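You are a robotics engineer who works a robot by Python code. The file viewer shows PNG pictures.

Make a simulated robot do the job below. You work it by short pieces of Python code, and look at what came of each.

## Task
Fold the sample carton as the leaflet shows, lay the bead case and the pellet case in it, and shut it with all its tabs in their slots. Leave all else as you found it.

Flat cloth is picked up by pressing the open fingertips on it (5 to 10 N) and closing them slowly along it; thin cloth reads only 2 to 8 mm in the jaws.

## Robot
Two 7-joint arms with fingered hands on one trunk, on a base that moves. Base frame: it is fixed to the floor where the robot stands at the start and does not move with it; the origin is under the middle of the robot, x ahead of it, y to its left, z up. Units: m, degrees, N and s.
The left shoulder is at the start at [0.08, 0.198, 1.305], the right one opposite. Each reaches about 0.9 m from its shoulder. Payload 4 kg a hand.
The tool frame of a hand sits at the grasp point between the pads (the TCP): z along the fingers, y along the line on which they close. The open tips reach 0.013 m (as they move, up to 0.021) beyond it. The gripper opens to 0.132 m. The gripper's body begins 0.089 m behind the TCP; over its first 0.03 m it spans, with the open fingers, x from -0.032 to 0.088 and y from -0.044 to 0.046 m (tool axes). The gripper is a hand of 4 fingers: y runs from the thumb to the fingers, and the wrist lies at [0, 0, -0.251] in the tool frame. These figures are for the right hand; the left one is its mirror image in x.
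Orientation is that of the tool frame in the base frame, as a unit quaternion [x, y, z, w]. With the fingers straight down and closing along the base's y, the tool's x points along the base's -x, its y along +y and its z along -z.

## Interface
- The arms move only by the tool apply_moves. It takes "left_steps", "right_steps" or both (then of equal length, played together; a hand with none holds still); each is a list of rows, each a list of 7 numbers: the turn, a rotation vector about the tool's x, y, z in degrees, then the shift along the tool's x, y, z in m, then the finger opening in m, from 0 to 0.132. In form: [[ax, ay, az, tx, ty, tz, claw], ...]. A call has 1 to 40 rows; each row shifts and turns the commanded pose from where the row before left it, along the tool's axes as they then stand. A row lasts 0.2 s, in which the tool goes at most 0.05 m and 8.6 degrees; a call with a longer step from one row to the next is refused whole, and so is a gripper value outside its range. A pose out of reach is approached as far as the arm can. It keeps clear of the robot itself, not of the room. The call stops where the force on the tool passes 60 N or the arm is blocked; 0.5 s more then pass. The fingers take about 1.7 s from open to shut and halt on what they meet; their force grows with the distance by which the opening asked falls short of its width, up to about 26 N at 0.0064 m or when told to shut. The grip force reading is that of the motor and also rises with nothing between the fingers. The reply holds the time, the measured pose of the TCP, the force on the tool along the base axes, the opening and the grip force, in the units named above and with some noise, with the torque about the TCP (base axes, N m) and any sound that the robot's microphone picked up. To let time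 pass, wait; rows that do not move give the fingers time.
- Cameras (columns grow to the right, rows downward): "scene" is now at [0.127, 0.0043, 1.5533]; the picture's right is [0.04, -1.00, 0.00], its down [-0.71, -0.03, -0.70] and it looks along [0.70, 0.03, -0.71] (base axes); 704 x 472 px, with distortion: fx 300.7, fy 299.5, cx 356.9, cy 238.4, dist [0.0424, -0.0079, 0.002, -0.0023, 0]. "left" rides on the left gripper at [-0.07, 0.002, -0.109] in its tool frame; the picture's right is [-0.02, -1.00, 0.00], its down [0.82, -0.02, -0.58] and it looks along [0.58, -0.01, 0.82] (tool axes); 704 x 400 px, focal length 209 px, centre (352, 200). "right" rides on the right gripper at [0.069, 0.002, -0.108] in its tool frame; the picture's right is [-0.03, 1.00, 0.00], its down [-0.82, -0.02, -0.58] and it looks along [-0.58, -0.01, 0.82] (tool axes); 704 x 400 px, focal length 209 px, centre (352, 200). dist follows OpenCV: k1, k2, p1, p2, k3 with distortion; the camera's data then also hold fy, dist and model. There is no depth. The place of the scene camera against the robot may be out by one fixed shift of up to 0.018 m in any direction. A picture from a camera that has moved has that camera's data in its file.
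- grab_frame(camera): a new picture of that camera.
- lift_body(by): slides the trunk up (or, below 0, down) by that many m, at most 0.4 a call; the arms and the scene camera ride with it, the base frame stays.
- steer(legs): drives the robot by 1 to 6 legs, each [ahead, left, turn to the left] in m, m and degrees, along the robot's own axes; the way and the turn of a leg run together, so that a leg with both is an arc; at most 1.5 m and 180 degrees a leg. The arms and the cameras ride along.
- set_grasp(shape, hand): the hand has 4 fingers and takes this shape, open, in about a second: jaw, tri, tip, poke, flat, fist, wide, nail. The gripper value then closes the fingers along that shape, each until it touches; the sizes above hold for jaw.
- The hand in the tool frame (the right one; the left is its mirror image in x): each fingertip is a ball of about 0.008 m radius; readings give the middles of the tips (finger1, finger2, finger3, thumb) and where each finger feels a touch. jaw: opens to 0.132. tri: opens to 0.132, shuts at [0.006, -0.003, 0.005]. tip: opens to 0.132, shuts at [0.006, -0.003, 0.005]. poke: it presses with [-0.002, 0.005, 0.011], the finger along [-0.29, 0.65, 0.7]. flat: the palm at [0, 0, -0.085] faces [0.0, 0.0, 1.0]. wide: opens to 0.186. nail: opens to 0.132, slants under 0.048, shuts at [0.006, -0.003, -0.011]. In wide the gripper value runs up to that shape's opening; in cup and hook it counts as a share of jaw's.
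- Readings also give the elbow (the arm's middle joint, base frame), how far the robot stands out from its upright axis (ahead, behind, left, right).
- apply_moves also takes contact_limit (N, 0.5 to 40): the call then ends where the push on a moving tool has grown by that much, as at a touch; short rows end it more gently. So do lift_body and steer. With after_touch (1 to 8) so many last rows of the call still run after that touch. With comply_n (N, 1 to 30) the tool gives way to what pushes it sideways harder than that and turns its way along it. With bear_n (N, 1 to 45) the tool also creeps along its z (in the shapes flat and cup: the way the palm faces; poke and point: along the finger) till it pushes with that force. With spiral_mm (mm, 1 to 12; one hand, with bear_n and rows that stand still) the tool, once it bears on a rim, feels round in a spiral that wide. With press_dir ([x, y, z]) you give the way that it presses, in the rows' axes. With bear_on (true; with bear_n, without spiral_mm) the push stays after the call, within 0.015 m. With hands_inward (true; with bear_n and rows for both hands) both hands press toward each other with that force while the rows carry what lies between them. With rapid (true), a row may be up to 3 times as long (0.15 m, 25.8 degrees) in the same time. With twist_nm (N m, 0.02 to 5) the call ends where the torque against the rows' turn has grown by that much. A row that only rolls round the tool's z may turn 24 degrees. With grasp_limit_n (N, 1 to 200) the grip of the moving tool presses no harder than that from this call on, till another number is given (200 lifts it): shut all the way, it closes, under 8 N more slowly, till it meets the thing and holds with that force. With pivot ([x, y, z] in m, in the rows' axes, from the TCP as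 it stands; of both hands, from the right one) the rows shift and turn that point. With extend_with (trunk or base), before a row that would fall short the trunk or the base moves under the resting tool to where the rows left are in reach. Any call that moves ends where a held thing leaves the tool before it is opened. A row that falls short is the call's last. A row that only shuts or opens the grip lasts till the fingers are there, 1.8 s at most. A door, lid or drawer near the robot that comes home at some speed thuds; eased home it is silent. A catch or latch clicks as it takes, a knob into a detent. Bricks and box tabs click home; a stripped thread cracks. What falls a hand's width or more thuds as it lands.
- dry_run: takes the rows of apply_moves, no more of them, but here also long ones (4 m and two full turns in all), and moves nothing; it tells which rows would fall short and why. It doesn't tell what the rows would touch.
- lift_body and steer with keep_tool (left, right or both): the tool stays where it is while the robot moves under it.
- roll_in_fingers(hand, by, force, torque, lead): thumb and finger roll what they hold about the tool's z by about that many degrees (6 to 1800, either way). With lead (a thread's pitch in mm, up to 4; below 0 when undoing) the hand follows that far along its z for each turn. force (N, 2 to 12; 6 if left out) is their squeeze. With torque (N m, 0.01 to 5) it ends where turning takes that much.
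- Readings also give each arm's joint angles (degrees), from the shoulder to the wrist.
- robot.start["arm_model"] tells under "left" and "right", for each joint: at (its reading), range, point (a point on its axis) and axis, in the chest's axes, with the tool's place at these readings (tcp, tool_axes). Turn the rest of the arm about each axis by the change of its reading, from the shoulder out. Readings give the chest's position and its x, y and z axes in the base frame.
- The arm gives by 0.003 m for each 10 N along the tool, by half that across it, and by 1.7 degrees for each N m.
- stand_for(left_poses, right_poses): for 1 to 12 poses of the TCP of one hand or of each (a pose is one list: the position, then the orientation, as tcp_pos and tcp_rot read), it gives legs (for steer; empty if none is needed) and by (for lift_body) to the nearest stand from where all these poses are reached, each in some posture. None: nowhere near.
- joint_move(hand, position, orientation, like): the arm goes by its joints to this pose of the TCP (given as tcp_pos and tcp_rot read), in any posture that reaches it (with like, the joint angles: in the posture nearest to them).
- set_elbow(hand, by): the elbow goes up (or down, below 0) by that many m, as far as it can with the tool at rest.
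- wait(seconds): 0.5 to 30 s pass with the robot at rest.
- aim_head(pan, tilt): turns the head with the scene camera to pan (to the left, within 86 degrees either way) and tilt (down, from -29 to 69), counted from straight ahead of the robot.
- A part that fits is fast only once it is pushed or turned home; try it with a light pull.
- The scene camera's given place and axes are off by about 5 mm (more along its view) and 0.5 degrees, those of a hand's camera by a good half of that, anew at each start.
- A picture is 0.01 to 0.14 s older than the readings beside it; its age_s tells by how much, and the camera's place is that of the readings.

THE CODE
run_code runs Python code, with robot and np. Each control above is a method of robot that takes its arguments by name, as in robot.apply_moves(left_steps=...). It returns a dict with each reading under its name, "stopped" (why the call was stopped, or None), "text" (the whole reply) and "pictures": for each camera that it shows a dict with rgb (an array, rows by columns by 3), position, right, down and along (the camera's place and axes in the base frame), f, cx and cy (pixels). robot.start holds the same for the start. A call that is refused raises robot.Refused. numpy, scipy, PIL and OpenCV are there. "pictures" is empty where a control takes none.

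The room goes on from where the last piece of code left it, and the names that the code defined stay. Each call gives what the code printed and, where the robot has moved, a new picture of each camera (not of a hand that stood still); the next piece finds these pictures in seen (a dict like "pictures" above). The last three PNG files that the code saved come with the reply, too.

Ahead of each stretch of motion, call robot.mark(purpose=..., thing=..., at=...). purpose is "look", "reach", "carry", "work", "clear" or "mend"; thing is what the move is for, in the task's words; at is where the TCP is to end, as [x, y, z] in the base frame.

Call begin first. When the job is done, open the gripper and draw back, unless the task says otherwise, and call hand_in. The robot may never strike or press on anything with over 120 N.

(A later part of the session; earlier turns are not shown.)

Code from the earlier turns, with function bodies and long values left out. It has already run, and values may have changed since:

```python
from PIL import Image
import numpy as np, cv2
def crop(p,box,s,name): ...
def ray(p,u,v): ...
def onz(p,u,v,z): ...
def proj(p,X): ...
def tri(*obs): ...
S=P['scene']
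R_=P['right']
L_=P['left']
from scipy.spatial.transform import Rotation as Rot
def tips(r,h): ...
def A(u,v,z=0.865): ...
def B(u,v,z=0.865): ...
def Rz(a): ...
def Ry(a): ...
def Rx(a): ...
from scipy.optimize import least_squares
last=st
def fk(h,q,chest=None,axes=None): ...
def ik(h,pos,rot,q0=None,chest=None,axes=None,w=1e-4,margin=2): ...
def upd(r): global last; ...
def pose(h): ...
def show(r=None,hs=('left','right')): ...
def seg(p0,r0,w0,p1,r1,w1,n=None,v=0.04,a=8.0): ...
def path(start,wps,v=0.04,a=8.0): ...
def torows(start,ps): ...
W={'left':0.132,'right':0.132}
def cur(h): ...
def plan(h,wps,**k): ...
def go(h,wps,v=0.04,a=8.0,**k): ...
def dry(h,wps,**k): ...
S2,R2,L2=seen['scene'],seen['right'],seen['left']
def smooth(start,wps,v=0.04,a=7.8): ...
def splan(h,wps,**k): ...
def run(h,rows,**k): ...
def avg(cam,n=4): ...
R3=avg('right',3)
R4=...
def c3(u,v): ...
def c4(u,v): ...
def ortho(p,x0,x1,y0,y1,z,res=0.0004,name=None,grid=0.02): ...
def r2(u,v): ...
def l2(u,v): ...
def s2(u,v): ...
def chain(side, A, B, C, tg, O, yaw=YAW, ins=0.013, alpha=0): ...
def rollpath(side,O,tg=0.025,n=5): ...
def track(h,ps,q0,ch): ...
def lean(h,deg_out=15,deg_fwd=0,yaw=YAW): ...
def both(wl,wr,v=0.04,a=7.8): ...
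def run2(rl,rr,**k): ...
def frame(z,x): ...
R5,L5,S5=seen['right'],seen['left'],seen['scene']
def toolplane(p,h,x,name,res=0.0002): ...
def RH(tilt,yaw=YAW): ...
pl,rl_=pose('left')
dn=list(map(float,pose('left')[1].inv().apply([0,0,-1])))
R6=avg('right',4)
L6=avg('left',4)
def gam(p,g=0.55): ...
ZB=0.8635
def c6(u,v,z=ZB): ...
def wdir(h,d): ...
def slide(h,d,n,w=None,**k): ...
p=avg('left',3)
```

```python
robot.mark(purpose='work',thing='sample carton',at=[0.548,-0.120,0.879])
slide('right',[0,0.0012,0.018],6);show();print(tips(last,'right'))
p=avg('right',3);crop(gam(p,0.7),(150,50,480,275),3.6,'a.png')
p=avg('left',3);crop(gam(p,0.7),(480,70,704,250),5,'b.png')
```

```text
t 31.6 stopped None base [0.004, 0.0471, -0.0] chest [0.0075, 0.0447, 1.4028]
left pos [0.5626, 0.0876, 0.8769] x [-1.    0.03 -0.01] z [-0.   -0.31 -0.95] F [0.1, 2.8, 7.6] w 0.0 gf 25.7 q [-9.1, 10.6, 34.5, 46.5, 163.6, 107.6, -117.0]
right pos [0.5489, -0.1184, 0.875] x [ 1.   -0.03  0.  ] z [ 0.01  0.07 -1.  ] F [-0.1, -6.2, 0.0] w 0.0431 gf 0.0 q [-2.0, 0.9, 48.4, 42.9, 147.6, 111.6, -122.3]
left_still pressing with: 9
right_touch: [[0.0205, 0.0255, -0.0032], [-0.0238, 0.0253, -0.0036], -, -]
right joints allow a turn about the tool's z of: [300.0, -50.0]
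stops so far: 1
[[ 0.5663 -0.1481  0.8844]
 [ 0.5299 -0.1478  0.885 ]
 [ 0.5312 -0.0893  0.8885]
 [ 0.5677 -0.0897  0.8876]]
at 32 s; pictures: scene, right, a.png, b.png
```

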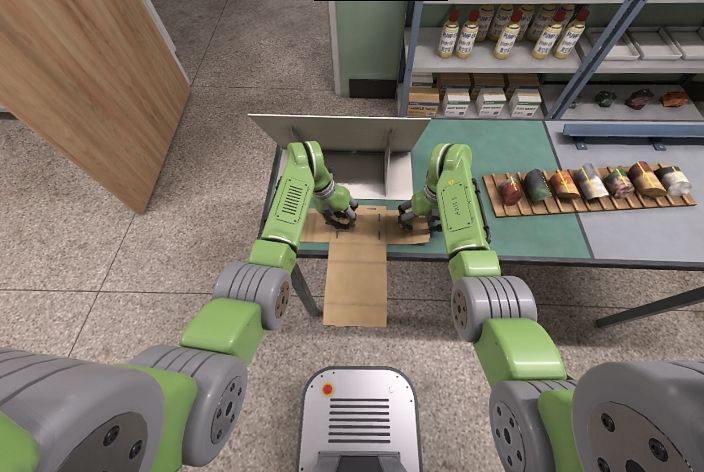

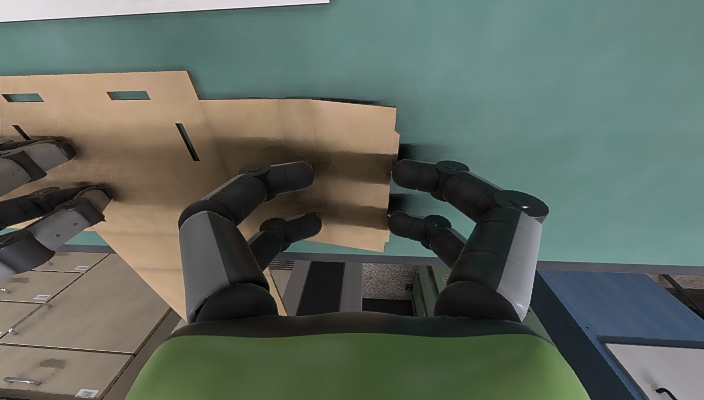

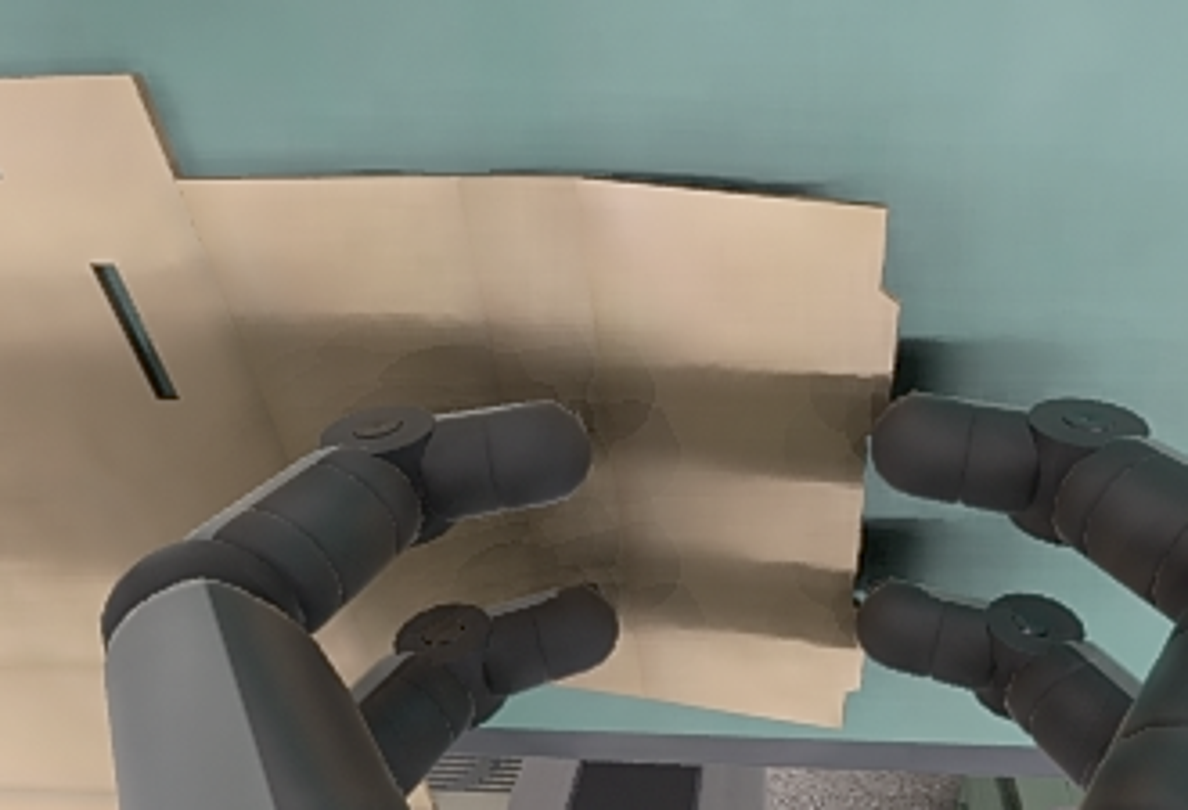

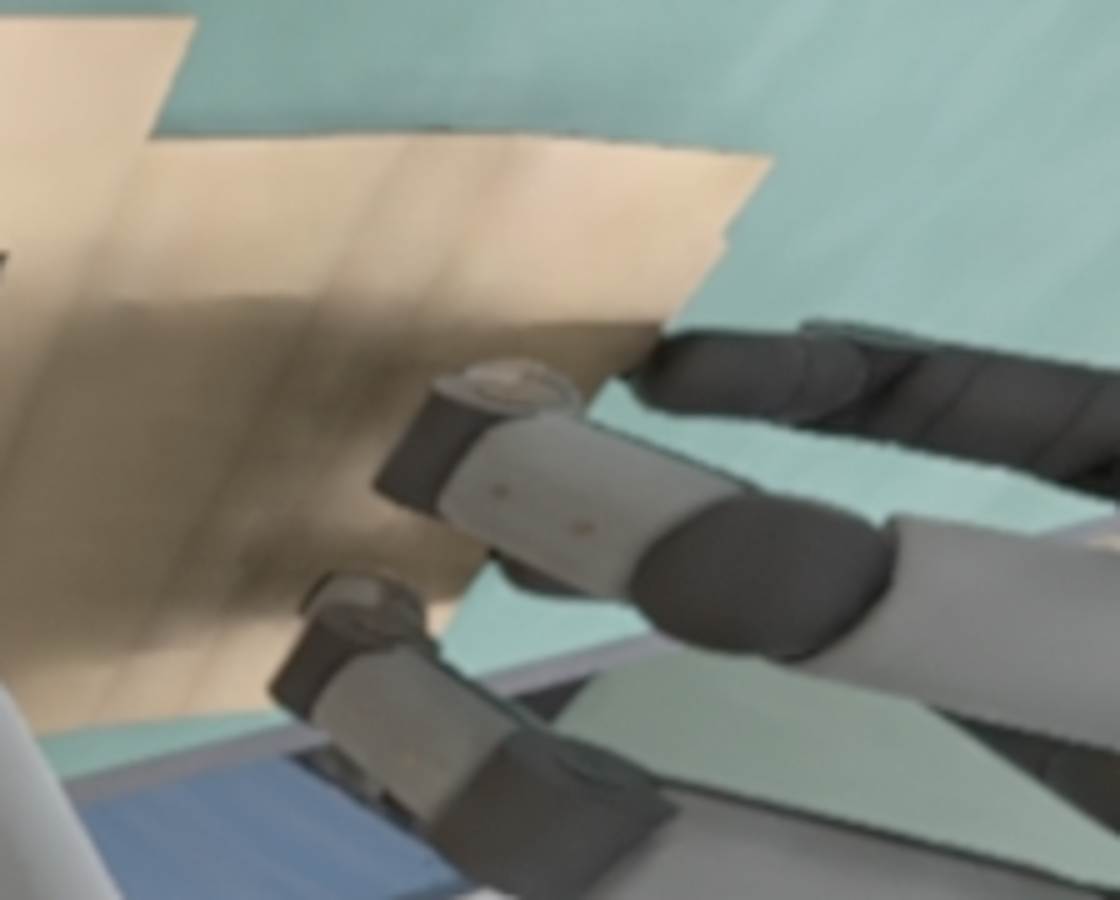

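```python
R7=avg('right',3);L7=avg('left',3)
for p,n in((R_,'right'),(R2,'right'),(R3,'right'),(R4,'right'),(R5,'right'),(R6,'right'),(R7,'right'),(L_,'left'),(L2,'left'),(L5,'left'),(L6,'left'),(L7,'left'),(S,'scene'),(S2,'scene'),(S5,'scene')): p['cam']=n
D0=dict(Wd=0.158,Dp=0.1265,Ww=0.112,tap=0.004,LA=0.048,LB=0.020,LC=0.046,tab=0.003,t0=0.0145,t1=0.0375,t2=0.0735,t3=0.096,sv=0.0195,s0=0.0145,s1=0.0395,s2=0.0735,s3=0.0985,fu=0.115,f0=0.030,f1=0.056)
def model(D,X,ang):
    # X=(x,y,yaw,z) of near right corner; ang: dict R:(A,B,C), L:(..), T:(..)
    pts={};Wd=D['Wd']
    pts.update(bNR=(0,0,0),bNL=(0,Wd,0),bFR=(D['Dp'],0,0),bFL=(D['Dp'],Wd,0))
    for s,nm,v0 in((-1,'R',0),(1,'L',Wd)):
        a=np.radians(np.cumsum(ang.get(nm,(0,0,0))));d=[np.array([0,s*np.cos(x),np.sin(x)]) for x in a]
        A_=np.array([0,v0,0.]);B_=A_+D['LA']*d[0];C_=B_+D['LB']*d[1];D_=C_+D['LC']*d[2];T_=D_+D['tab']*d[2];U=np.array([1.,0,0])
        for k,Q in(('A',A_),('B',B_),('C',C_)): pts[nm+k+'n']=Q;pts[nm+k+'f']=Q+U*D['Ww']
        pts[nm+'Dn']=D_+U*D['tap'];pts[nm+'Df']=D_+U*(D['Ww']-D['tap'])
        for i in range(4):
            pts[nm+'T%d'%i]=T_+U*D['t%d'%i];pts[nm+'D%d'%i]=D_+U*D['t%d'%i];pts[nm+'S%d'%i]=(D['s%d'%i],v0-s*D['sv'],0)
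        pts[nm+'F0']=(D['fu'],v0-s*D['f0'],0);pts[nm+'F1']=(D['fu'],v0-s*D['f1'],0)
    a=np.radians(np.cumsum(ang.get('T',(0,-3,0))));Q=np.zeros(3)
    for k,l,x in zip('123',(D.get('T1',0.054),D.get('T2',0.117),D.get('T3',0.051)),a):
        Q=Q+l*np.array([-np.cos(x),0,np.sin(x)]);pts['T'+k+'R']=Q;pts['T'+k+'L']=Q+[0,Wd,0]
    Rm=Rz(X[2]).as_matrix();o=np.array([X[0],X[1],X[3]])
    return {k:o+Rm@np.array(v,float) for k,v in pts.items()}
CAL={'right':np.zeros(6),'left':np.zeros(6),'scene':np.zeros(6)}
def cal(p,c=None):
    c=CAL[p['cam']] if c is None else c
    M=np.stack([p['right'],p['down'],p['along']],1);M2=M@Rot.from_rotvec(np.radians(c[3:])).as_matrix()
    q=dict(p);q['position']=np.array(p['position'])+M@c[:3];q['right'],q['down'],q['along']=M2.T;return q
def cp(d,o,s): return {k:(o[0]+u/s-.5,o[1]+v/s-.5) for k,(u,v) in d.items()}
OBS=[(R2,cp(dict(RDn=(227,152),RDf=(218,368),bNR=(487,142),bNL=(843,143),bFR=(425,399),bFL=(706,399),LDn=(1096,150),LDf=(935,368),RS0=(519,177),RS1=(506,234),RS2=(484,304),RS3=(473,351),LS0=(779,176),LS1=(753,234),LS2=(716,304),LS3=(695,351),RAf=(430,375),LAf=(718,375)),(290,40),3)),
(L2,cp(dict(RDn=(1016,479),RDf=(1200,186),bNR=(752,473),bNL=(396,455),bFR=(910,100),bFL=(444,68),LDn=(128,433),LDf=(99,115),RS0=(724,437),RS1=(746,376),RS2=(785,278),RS3=(814,199),LS0=(450,424),LS1=(458,360),LS2=(475,260),LS3=(486,178),LF0=(528,120),LF1=(602,124),RF1=(735,134),RF0=(808,138),LAf=(437,125),RAf=(889,155),LBf=(296,117),LCf=(236,111),RBf=(1026,165),RCf=(1080,168)),(260,0),3.4)),
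(R6,{**cp(dict(RDf=(670,231),RDn=(662,731),RCf=(378,218),RBf=(250,223),RT3=(688,316),RT2=(684,434),RT1=(679,609),RT0=(676,689)),(200,40),4),**dict(RAf=(186.3,96.3),bFR=(174.8,70),RS3=(167,120),RS2=(184,155),RF0=(135.5,93),RF1=(96,93.5))}),
(S2,cp(dict(RDn=(863,830),bNR=(627,818),bNL=(309,790),bFR=(635,553),LDn=(90,765),RS0=(589,781),RS1=(591,724),RS2=(595,654),RS3=(597,603),LS0=(356,762),LS1=(363,705)),(240,240),4.5)),
(S,cp(dict(bFL=(421,485),bFR=(650,499),bNL=(387,653),bNR=(646,674),RDf=(826,532),RDn=(838,682)),(220,160),4))]
ks=list(D0)
def res(x):
    D=dict(zip(ks,x[:len(ks)]));X=x[len(ks):len(ks)+4];cs=x[len(ks)+4:].reshape(3,6);C=dict(zip(('right','left','scene'),cs))
    m=model(D,X,{});out=[]
    for p,o in OBS: out+=list((proj(cal(p,C[p['cam']]),np.array([m[k] for k in o]))-np.array(list(o.values()))).ravel()/0.7)
    out+=list((x[:len(ks)]-np.array(list(D0.values())))/0.005)+[(X[3]-0.8625)/0.001]
    out+=list((cs/np.array([[.003]*3+[.3]*3]*2+[[.012]*3+[.5]*3])).ravel())
    return np.array(out)
s=least_squares(res,np.r_[list(D0.values()),0.494,-0.031,-1.65,0.8625,np.zeros(18)],x_scale='jac')
DIM=dict(zip(ks,s.x[:len(ks)]));print({k:round(v,4) for k,v in DIM.items()});XB=s.x[len(ks):len(ks)+4];print(XB)
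CAL=dict(zip(('right','left','scene'),s.x[len(ks)+4:].reshape(3,6)));print(CAL,np.sqrt(np.mean(s.fun**2)))
ANG={'R':(0,0,0),'L':(0,0,0),'T':(0,-3,0)}
def fit(obs,free=('R',),pose_=True,sig=60,keep=True):
    global XB
    def un(x):
        an=dict(ANG);an.update({f:tuple(x[3+3*i:6+3*i]) for i,f in enumerate(free)});return np.r_[x[:3],XB[3]],an
    x0=np.r_[XB[:3],np.ravel([ANG[f] for f in free])]
    def r(x):
        m=model(DIM,*un(x));o_=[]
        for p,o in obs: o_+=list((proj(cal(p),np.array([m[k] for k in o]))-np.array(list(o.values()))).ravel())
        return np.r_[o_,(x-x0)/np.r_[(np.array([.02,.02,10]) if pose_ else np.array([1e-4,1e-4,.02])),[sig]*(len(x)-3)]]
    s=least_squares(r,x0,x_scale=np.r_[.001,.001,1,[3]*(len(x0)-3)]);X,an=un(s.x)
    print('pose',X,{f:np.round(an[f],1) for f in free},'rms',np.sqrt(np.mean(s.fun**2)).round(2))
    if keep: XB=X;ANG.update(an)
    return X,an
fit([(R7,cp(dict(bFR=(132,75),RAf=(178,178),RBf=(460,177),RCf=(580,179),RDf=(886,208),RT3=(898,302),RDn=(842,726),RT0=(860,690),RS3=(102,263),RS2=(167,399)),(150,50),3.6)),
     (L7,cp(dict(bFR=(197,18),RAf=(150,138),RBf=(420,136),RCf=(525,135),RDf=(773,158)),(480,70),5))])
```

```text
{'Wd': np.float64(0.1582), 'Dp': np.float64(0.1272), 'Ww': np.float64(0.1126), 'tap': np.float64(0.0033), 'LA': np.float64(0.0487), 'LB': np.float64(0.0202), 'LC': np.float64(0.0464), 'tab': np.float64(0.003), 't0': np.float64(0.0165), 't1': np.float64(0.0378), 't2': np.float64(0.0758), 't3': np.float64(0.0965), 'sv': np.float64(0.0199), 's0': np.float64(0.014), 's1': np.float64(0.039), 's2': np.float64(0.0738), 's3': np.float64(0.0988), 'fu': np.float64(0.1157), 'f0': np.float64(0.0306), 'f1': np.float64(0.056)}
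[ 0.4925 -0.0292 -1.5738  0.8622]
{'right': array([ 0.0002, -0.0001, -0.0065,  0.0796, -0.1923,  0.037 ]), 'left': array([-0.0008, -0.0004,  0.0016, -0.0826, -0.0753, -0.0705]), 'scene': array([-0.0039,  0.0059,  0.018 , -0.1678, -0.4348, -0.1437])} 0.4312380418404574
pose [ 0.4927 -0.0257 -1.8279  0.8622] {'R': array([4. , 2.7, 5.7])} rms 0.63
at 32 s; pictures: none, as the robot has not moved
```

```python
robot.mark(purpose='work',thing='sample carton',at=[0.549,-0.069,0.955])
upd(robot.apply_moves(left_steps=[[0,0,0,0,0,0,0]]*3,bear_n=15,press_dir=wdir('left',[0,0,-1]),bear_on=True))
def arc(h,side,a1,r1,step=5,off=None):
    p,r=pose(h);m=model(DIM,XB,ANG);nm='R' if side<0 else 'L'
    out=Rz(XB[2]).apply([0,side,0]);e=Rz(XB[2]).apply([1,0,0]);up=np.array([0,0,1.])
    n=p+r.apply(off);A_=m[nm+'An']+e*((n-m[nm+'An'])@e)-0.0012*up
    a0=np.degrees(np.arctan2((n-A_)@up,(n-A_)@out));r0=np.linalg.norm(n-A_);print('from',a0,r0)
    N=int(np.ceil(abs(a1-a0)/step));wps=[]
    for s in np.linspace(0,1,N+1)[1:]:
        a=np.radians(a0+(a1-a0)*s);rr=r0+(r1-r0)*s
        wps.append((A_+rr*(np.cos(a)*out+np.sin(a)*up)-r.apply(off),r,None,1))
    return wps
NAIL=np.array([0,0.0255,-0.003])
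go('right',arc('right',-1,55,0.1150,off=NAIL));show()
R8=avg('right',2);L8=avg('left',2);R8['cam']='right';L8['cam']='left'
crop(gam(R8,0.7),(150,50,480,275),3.6,'a.png');crop(gam(L8,0.7),(440,50,704,300),4,'b.png')
```

```text
from 8.303139083042886 0.11701056734629127
t 35.2 stopped None base [0.004, 0.0471, -0.0] chest [0.0077, 0.045, 1.4025]
left pos [0.5622, 0.0881, 0.8777] x [-1.    0.03 -0.01] z [-0.   -0.32 -0.95] F [-2.0, 2.3, 15.1] w 0.0 gf 26.4 q [-9.0, 11.0, 34.0, 46.2, 164.0, 107.1, -117.0]
right pos [0.5491, -0.0655, 0.9542] x [ 1.   -0.03  0.  ] z [ 0.01  0.07 -1.  ] F [-0.3, 0.4, -0.1] w 0.0429 gf 0.1 q [-8.4, -0.5, 58.6, 43.8, 139.6, 125.9, -123.4]
left_still pressing with: 15
right joints allow a turn about the tool's z of: [310.0, -50.0]
stops so far: 1
at 35 s; pictures: scene, right, a.png, b.png
```

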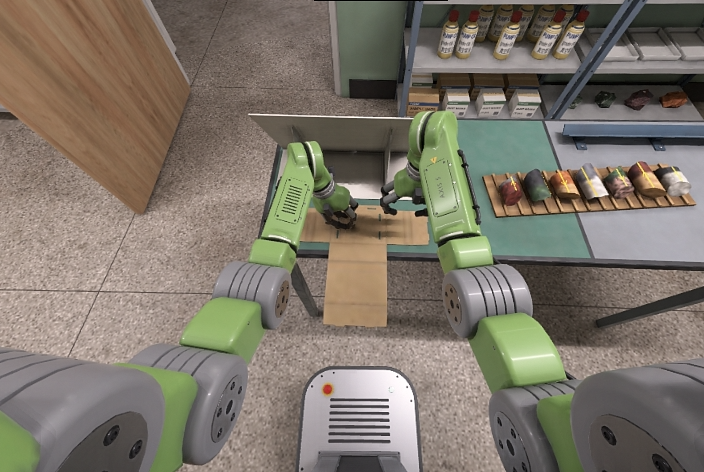

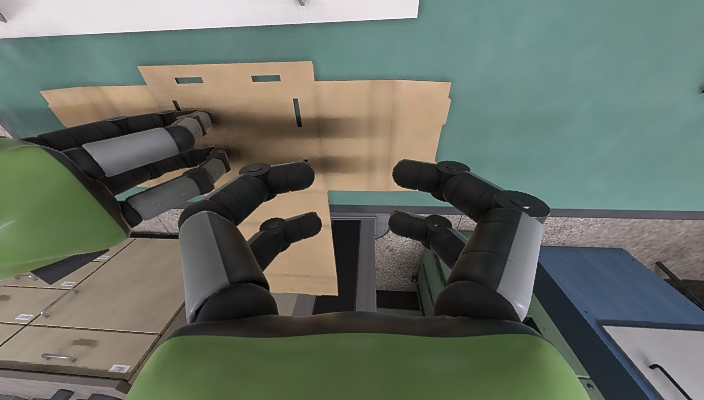

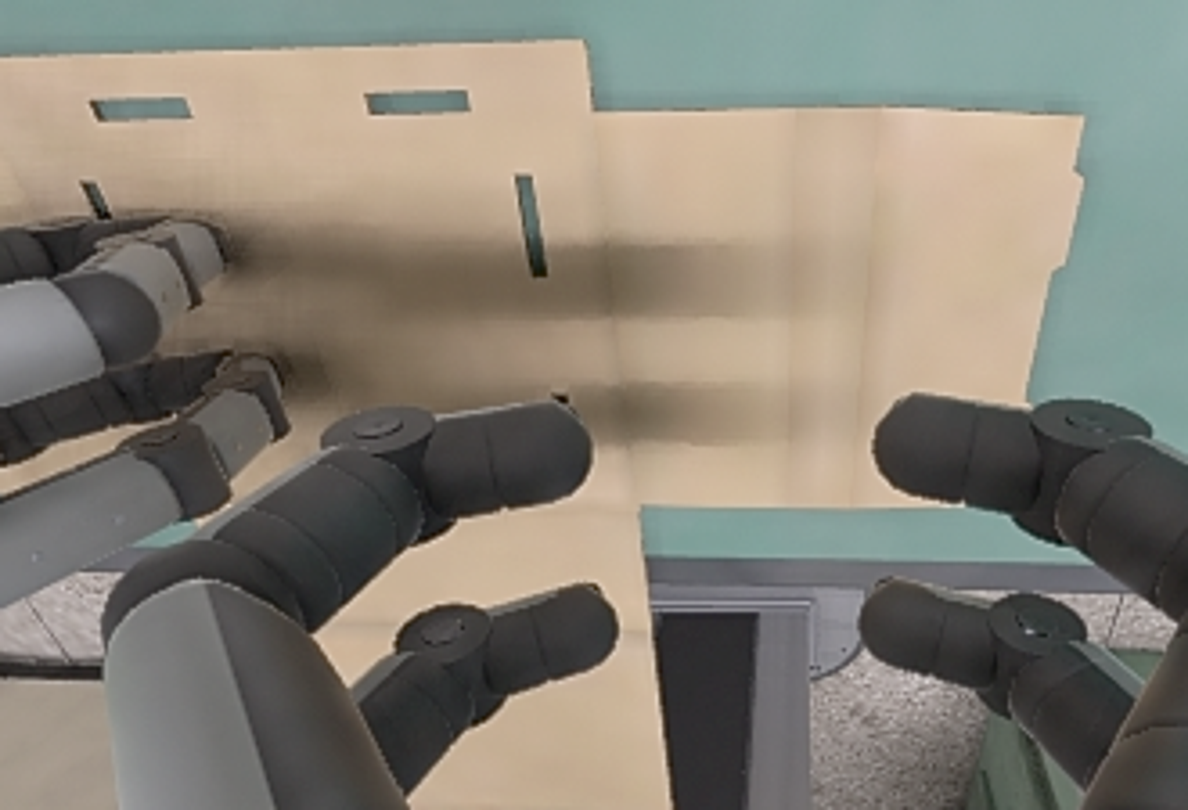

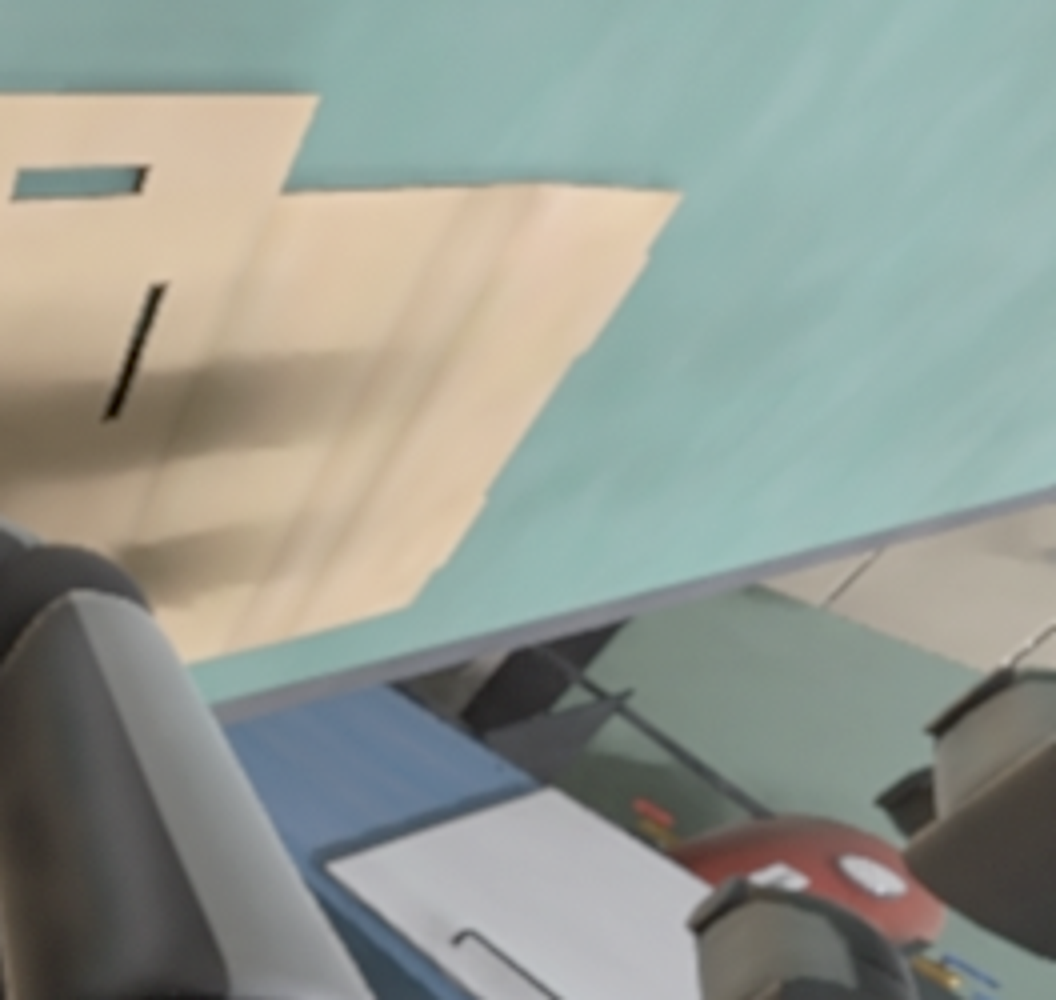

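```python
fit([(R8,cp(dict(bFR=(585,40),RAf=(595,112),RBf=(797,110),RCf=(880,108),RDf=(1084,116),RT3=(1084,178),RT2=(1063,266),RS3=(523,176),RS2=(540,276),RF0=(468,100),RF1=(368,104),LF1=(189,108),LF0=(93,111),bNR=(640,507)),(150,50),3.6)),
     (L8,cp(dict(bFR=(320,96),RAf=(282,192),RDf=(684,192),RDn=(412,603),RS3=(160,285),RS2=(110,421)),(440,50),4))])
ANG['R']=(0,0,0);m=model(DIM,XB,ANG);print(m['RT2'],m['RT1'],m['RCn'],m['RCf'])
xm=(m['RT1']+m['RT2'])/2;print(xm)
R0=RH(-4,XB[2]);off=R0.apply(NAIL)
tgt=np.array([xm[0],xm[1]-0.005,0.8594])-off;print(tgt)
robot.mark(purpose='mend',thing='sample carton',at=list(tgt))
run('right',splan('right',[(tgt+[0,-0.002,0.03],R0,0.044),(tgt+[0,0,0.005],R0,0.044)],v=0.03))
go('right',[(tgt+[0,0,-0.004],None,None,4)],contact_limit=2);show(hs=['right'])
```

```text
pose [ 0.4933 -0.0252 -1.6587  0.8622] {'R': array([ 1.7, -6.1,  5.2])} rms 0.44
[ 0.5657 -0.1456  0.8622] [ 0.5277 -0.1445  0.8622] [ 0.4913 -0.094   0.8622] [ 0.6039 -0.0973  0.8622]
[ 0.5467 -0.1451  0.8622]
[ 0.5474 -0.1245  0.8582]
t 38.1 stopped stopped in row 4 (right hand): the force on the tool changed by as much as was asked; the commanded pose now lies on the row's line, as far along as the tool got base [0.004, 0.0471, -0.0] chest [0.0075, 0.0448, 1.4025]
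right pos [0.5483, -0.1237, 0.8607] x [ 1.   -0.03 -0.  ] z [-0.    0.07 -1.  ] F [0.3, -0.5, 2.1] w 0.0432 gf 0.1 q [-1.2, 3.1, 44.6, 41.8, 149.0, 108.8, -121.9]
left_still pressing with: 15
right_touch: [[0.0191, 0.026, -0.0035], [-0.0171, 0.026, -0.002], -, -]
right joints allow a turn about the tool's z of: [300.0, -50.0]
stops so far: 1
stopped in row 4 (right hand): the force on the tool changed by as much as was asked; the commanded pose now lies on the row's line, as far along as the tool got
at 38 s; pictures: scene, right
```

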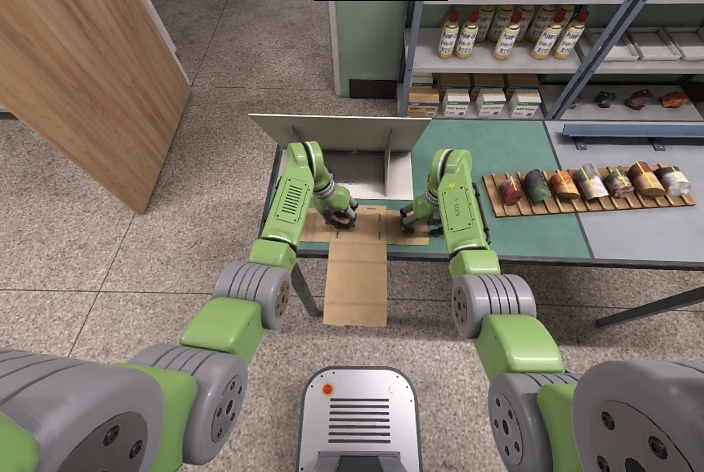

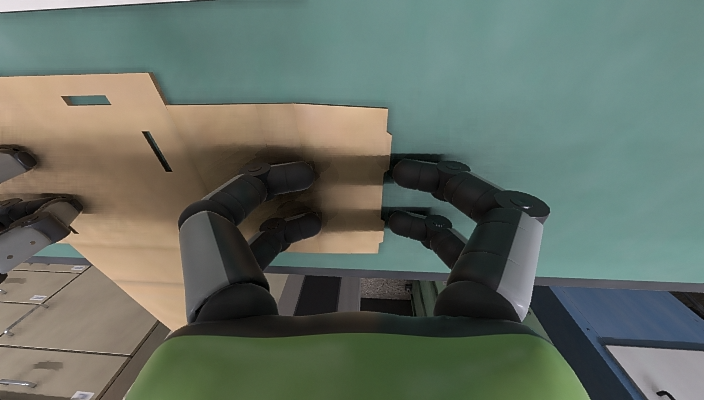

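```python
robot.mark(purpose='mend',thing='sample carton',at=[0.548,-0.118,0.860])
slide('right',[0.0003,0.012,-0.0005],6,contact_limit=7.5);show();print(tips(last,'right'))
p=avg('right',2);crop(gam(p,0.7),(270,90,450,255),6,'a.png')
```

```text
t 39.8 stopped None base [0.004, 0.047, -0.0] chest [0.0066, 0.0451, 1.4024]
left pos [0.5622, 0.088, 0.8777] x [-1.    0.03 -0.01] z [-0.   -0.31 -0.95] F [-1.8, 3.1, 15.9] w 0.0 gf 26.4 q [-9.0, 11.0, 34.0, 46.1, 163.9, 107.1, -117.1]
right pos [0.5496, -0.1166, 0.8591] x [ 1.   -0.03  0.  ] z [ 0.    0.07 -1.  ] F [0.0, -6.8, 2.9] w 0.0448 gf 0.1 q [-2.5, 3.1, 44.6, 42.1, 148.8, 108.8, -120.7]
left_still pressing with: 15
right_touch: [[0.0178, 0.0287, -0.0044], [-0.0216, 0.0294, -0.0028], -, -]
right joints allow a turn about the tool's z of: [290.0, -50.0]
stops so far: 1
[[ 0.5667 -0.1498  0.8673]
 [ 0.53   -0.1498  0.8671]
 [ 0.532  -0.0875  0.8726]
 [ 0.5685 -0.0878  0.8715]]
at 40 s; pictures: scene, right, a.png
```

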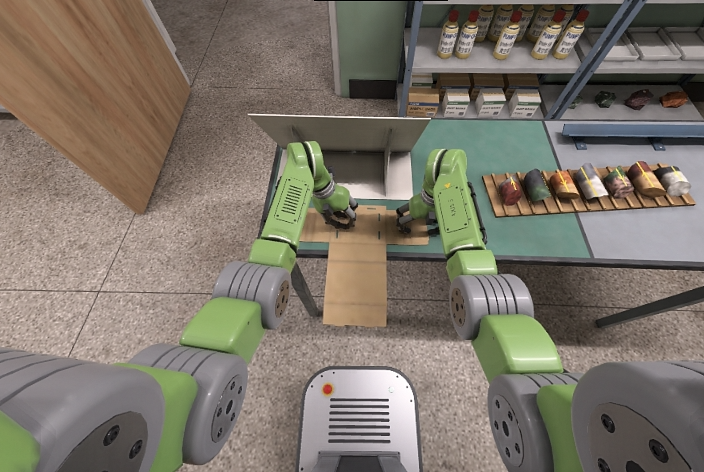

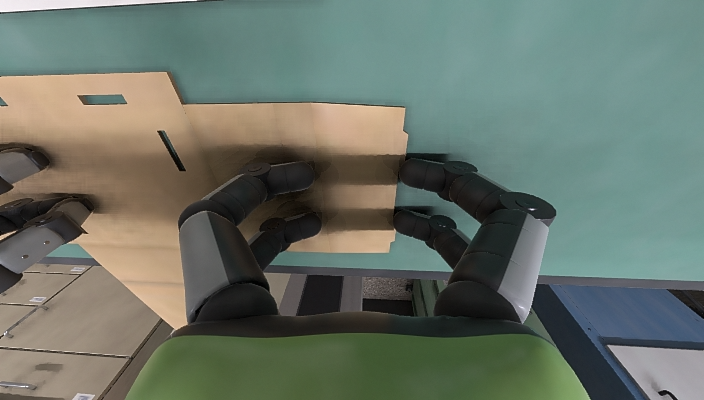

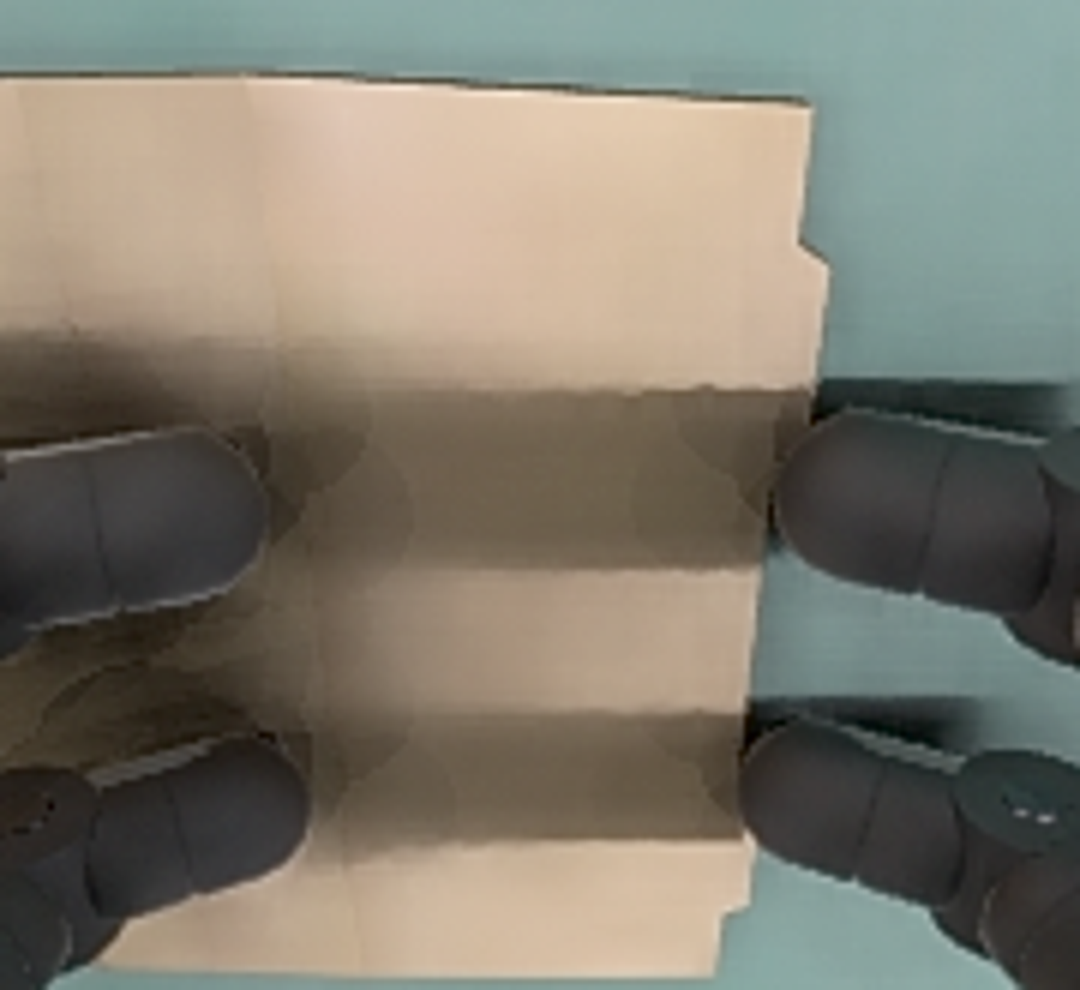

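```python
def flip(h,side,a0,a1,F=10,rad=0.05,step=8):
    out=Rz(XB[2]).apply([0,side,0]);up=np.array([0,0,1.]);N=int(np.ceil((a1-a0)/step))
    P_=[rad*(np.cos(a)*out+np.sin(a)*up) for a in np.radians(np.linspace(a0,a1,N+1))]
    am=np.radians((a0+a1)/2);pd=wdir(h,-(np.cos(am)*out+np.sin(am)*up))
    rows=[[0,0,0,*wdir(h,b-a),W[h]] for a,b in zip(P_,P_[1:])]
    return upd(robot.apply_moves(**{h+'_steps':rows},bear_n=F,press_dir=pd))
robot.mark(purpose='work',thing='sample carton',at=[0.549,-0.088,0.906])
for a0,a1 in((0,24),(24,46),(46,68)):
    r=flip('right',-1,a0,a1);print(a1,r['stopped'],r['right_tcp_pos'],r['right_ft_force'],r.get('right_touch'),r['left_ft_force'])
    if r['stopped'] or np.linalg.norm(r['right_ft_force'])<3: break
show()
R8=avg('right',2);L8=avg('left',2);R8['cam']='right';L8['cam']='left'
crop(gam(R8,0.7),(150,50,480,275),3.6,'a.png');crop(gam(L8,0.7),(440,50,704,300),4,'b.png')
```

```text
24 None [0.5488, -0.1142, 0.88] [-0.3, -13.6, 1.7] [[0.0209, 0.0296, -0.0023], [-0.0231, 0.0291, -0.0027], None, None] [-0.8, 6.6, 14.8]
46 None [0.5505, -0.092, 0.891] [-0.4, 0.5, -0.4] None [-1.6, 2.2, 14.2]
t 42.0 stopped None base [0.004, 0.0471, -0.0] chest [0.0074, 0.0458, 1.4021]
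left pos [0.5625, 0.0884, 0.8776] x [-1.    0.03 -0.01] z [ 0.   -0.32 -0.95] F [-1.6, 2.2, 14.2] w 0.0 gf 25.9 q [-9.0, 11.0, 34.1, 46.2, 164.0, 107.1, -117.0]
right pos [0.5505, -0.092, 0.891] x [ 1.   -0.03 -0.01] z [-0.    0.07 -1.  ] F [-0.4, 0.5, -0.4] w 0.0422 gf 0.0 q [-5.1, 1.7, 49.2, 43.3, 145.8, 115.1, -121.1]
left_still pressing with: 15
right joints allow a turn about the tool's z of: [300.0, -50.0]
stops so far: 1
at 42 s; pictures: scene, right, a.png, b.png
```

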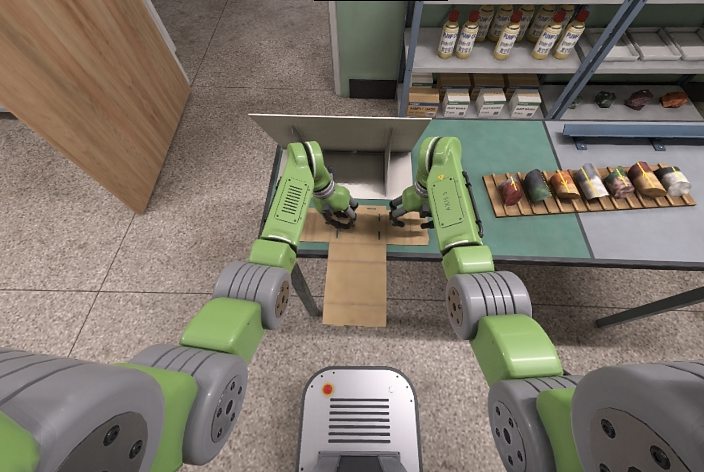

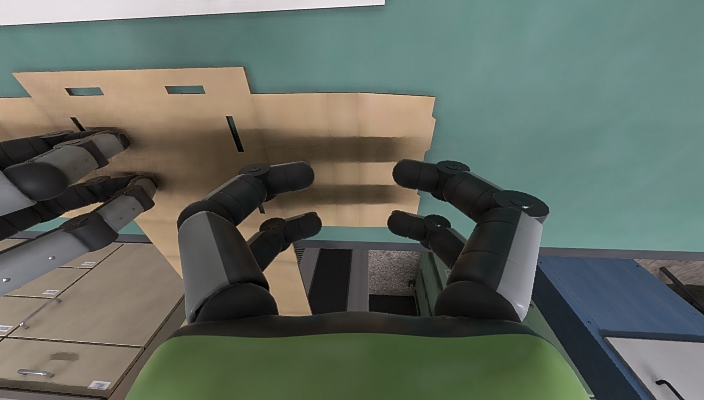

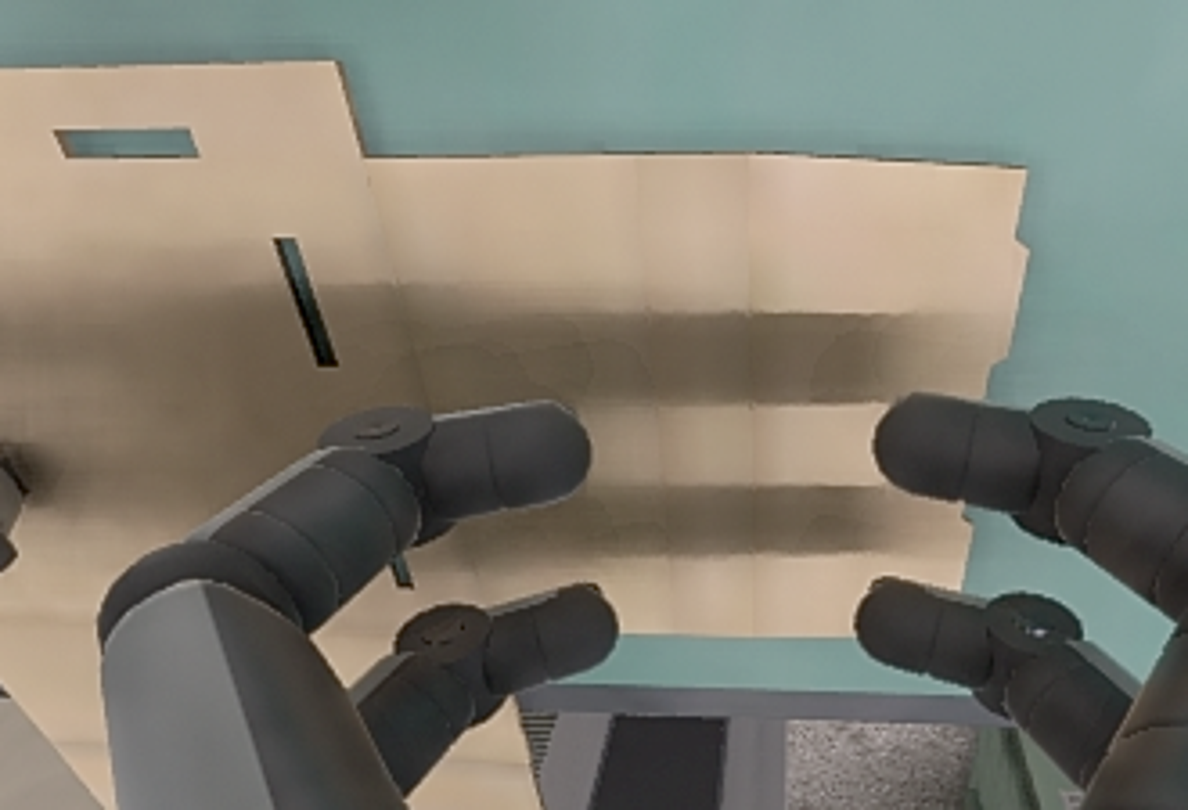

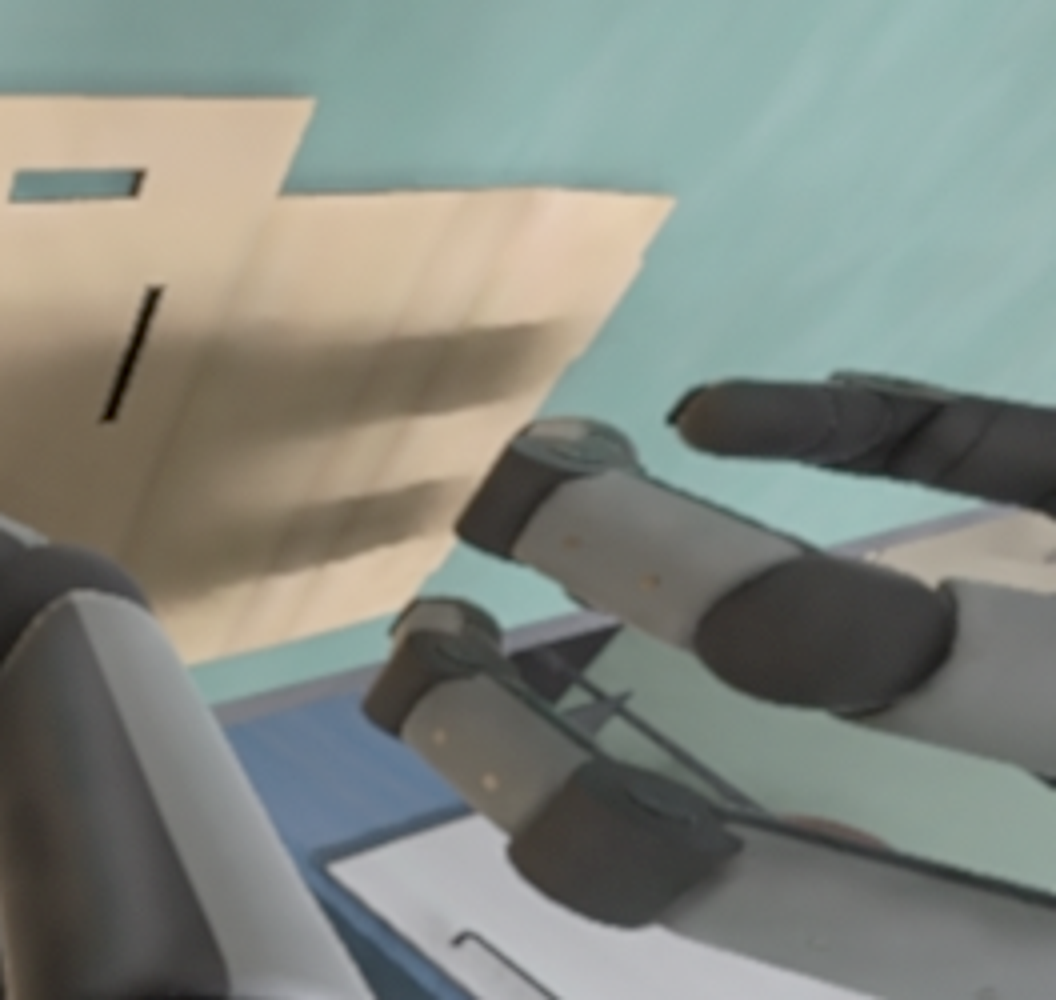

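```python
fit([(R8,cp(dict(bFR=(338,61),RAf=(364,157),RBf=(640,155),RCf=(750,153),RDf=(1026,170),RT3=(1028,250),RT2=(1008,358),RS3=(285,238),RS2=(327,366),RF0=(194,143),RF1=(60,144)),(150,50),3.6)),
     (L8,cp(dict(bFR=(317,99),RAf=(279,195),RDf=(677,199),RDn=(408,607),RS3=(155,287),RS2=(107,422)),(440,50),4))]);ANG['R']=(0,0,0)
a=ortho(cal(L5),0.44,0.66,0.10,0.36,0.8605,res=0.0004);b=ortho(cal(L2),0.44,0.66,0.10,0.36,0.8605,res=0.0004)
c=ortho(cal(R2),0.44,0.66,0.10,0.36,0.8605,res=0.0004);d=ortho(cal(L8),0.44,0.66,0.10,0.36,0.8605,res=0.0004)
Image.fromarray(np.vstack([np.hstack([a,b]),np.hstack([c,d])])).save('a.png')
m=model(DIM,XB,ANG);print(m['LT1'],m['LT2'],m['bFL'],m['bFR'])
```

```text
pose [ 0.4937 -0.0239 -1.9149  0.8622] {'R': array([-2.1,  4.5, -1.1])} rms 0.64
[0.5407 0.2513 0.8622] [0.5787 0.25   0.8622] [0.6261 0.13   0.8622] [ 0.6208 -0.0281  0.8622]
at 42 s; pictures: a.png
```

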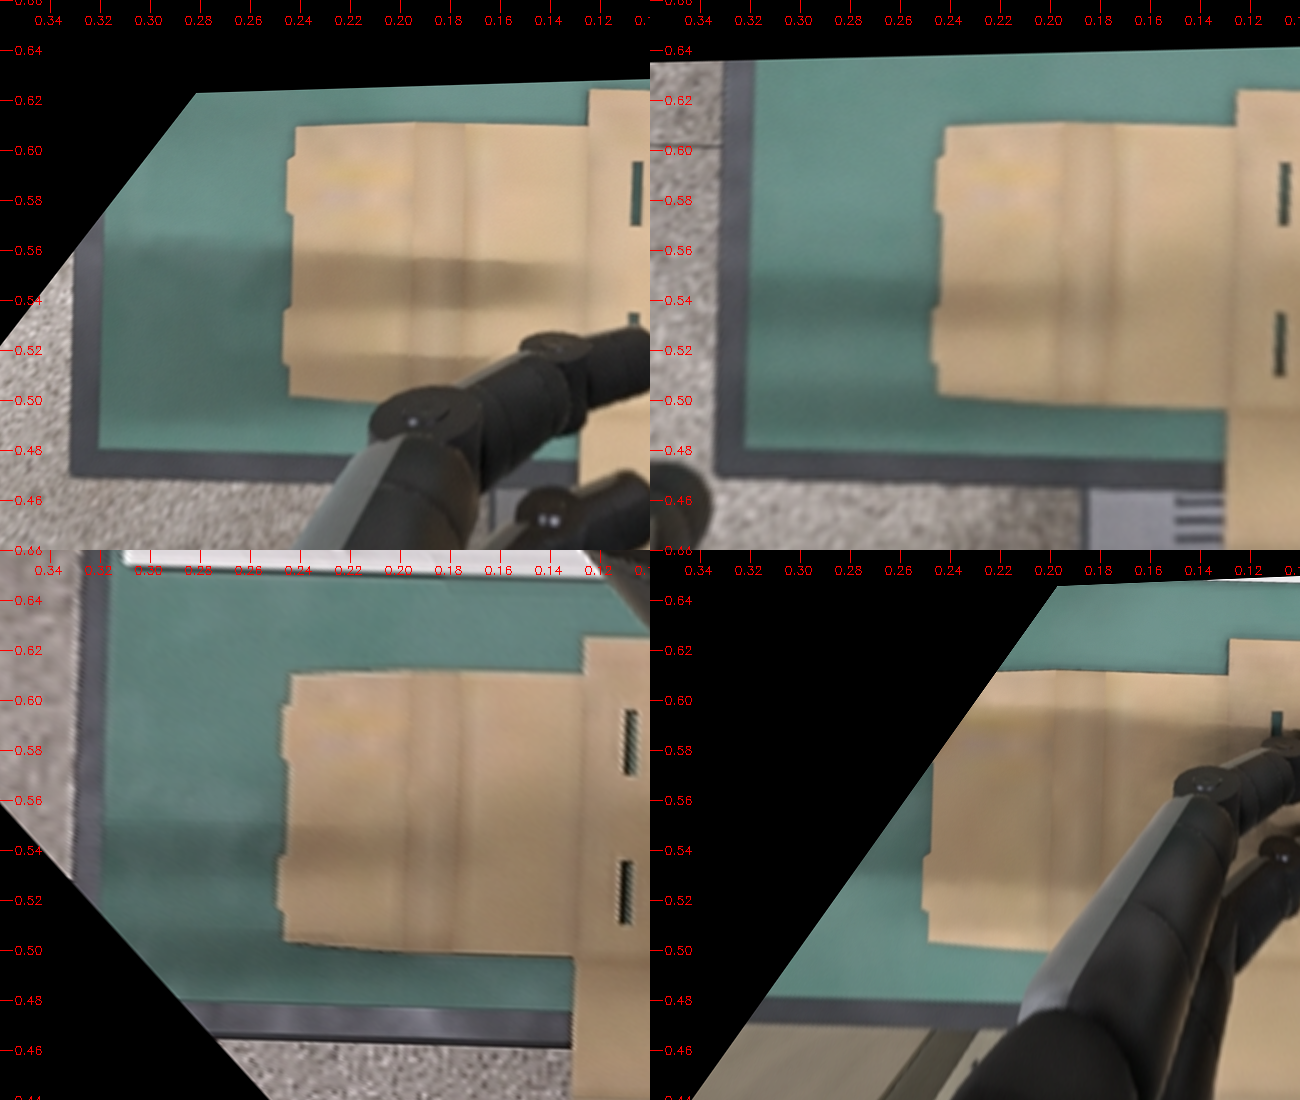

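```python
robot.mark(purpose='carry',thing='sample carton',at=[0.570,0.20,0.877])
slide('left',[0.008,0.112,0],11,bear_n=9,press_dir=wdir('left',[0,0,-1]));show()
def shot(n=2,g=0.75):
    global PR,PL,PS
    PR=avg('right',n);PL=avg('left',n);PS=avg('scene',n);PR['cam']='right';PL['cam']='left';PS['cam']='scene'
EDG=[('bNR','bFR'),('bFR','bFL'),('bFL','bNL'),('bNL','bNR')]+[(s+a+e,s+b+e) for s in 'RL' for e in 'nf' for a,b in('AB','BC','CD')]+[(s+a+'n',s+a+'f') for s in 'RL' for a in 'BCD']+[(s+a,s+b) for s in 'RL' for a,b in(('S0','S1'),('S2','S3'),('F0','F1'),('T0','T1'),('T2','T3'))]+[(a+s,b+s) for s in 'RL' for a,b in(('bN','T1'),('T1','T2'),('T2','T3'))]+[('T%dR'%i,'T%dL'%i) for i in(1,2,3)]
VIEW={}
def view(p,box,s,name,over=True,g=0.75):
    im=np.array(Image.fromarray(gam(p,g)).crop(box).resize((int((box[2]-box[0])*s),int((box[3]-box[1])*s)),Image.BICUBIC));VIEW[name[0]]=(p,box[:2],s)
    if over:
        m=model(DIM,XB,ANG);q=cal(p)
        for a,b in EDG:
            if min((m[a]-q['position'])@q['along'],(m[b]-q['position'])@q['along'])<0.02: continue
            uv=(proj(q,np.array([m[a],m[b]]))+.5-box[:2])*s
            if np.abs(uv).max()<1e4: cv2.line(im,tuple(np.round(uv[0]).astype(int).tolist()),tuple(np.round(uv[1]).astype(int).tolist()),(255,0,0),1,cv2.LINE_AA)
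    Image.fromarray(im).save(name)
def ob(n,**d): p,o,s=VIEW[n]; return (p,cp(d,o,s))
XB=XB+[0.008,0.112,0,0]
shot();view(PL,(0,0,704,330),2,'a.png');view(PR,(0,20,352,280),3.5,'b.png')
```

```text
t 44.6 stopped None base [0.004, 0.0471, -0.0] chest [0.0078, 0.0459, 1.4028]
left pos [0.5695, 0.1988, 0.8754] x [-1.    0.03 -0.01] z [-0.   -0.32 -0.95] F [0.0, -2.8, 7.5] w 0.0 gf 25.8 q [4.3, 11.0, 35.4, 44.1, 161.8, 112.3, -132.3]
right pos [0.5498, -0.0941, 0.8917] x [ 1.   -0.03 -0.01] z [-0.    0.07 -1.  ] F [0.3, 1.6, 0.1] w 0.0431 gf 0.1 q [-5.0, 1.6, 49.3, 43.4, 145.8, 115.2, -121.1]
left joints allow a turn about the tool's z of: [40.0, -300.0]
stops so far: 1
at 45 s; pictures: scene, left, a.png, b.png
```

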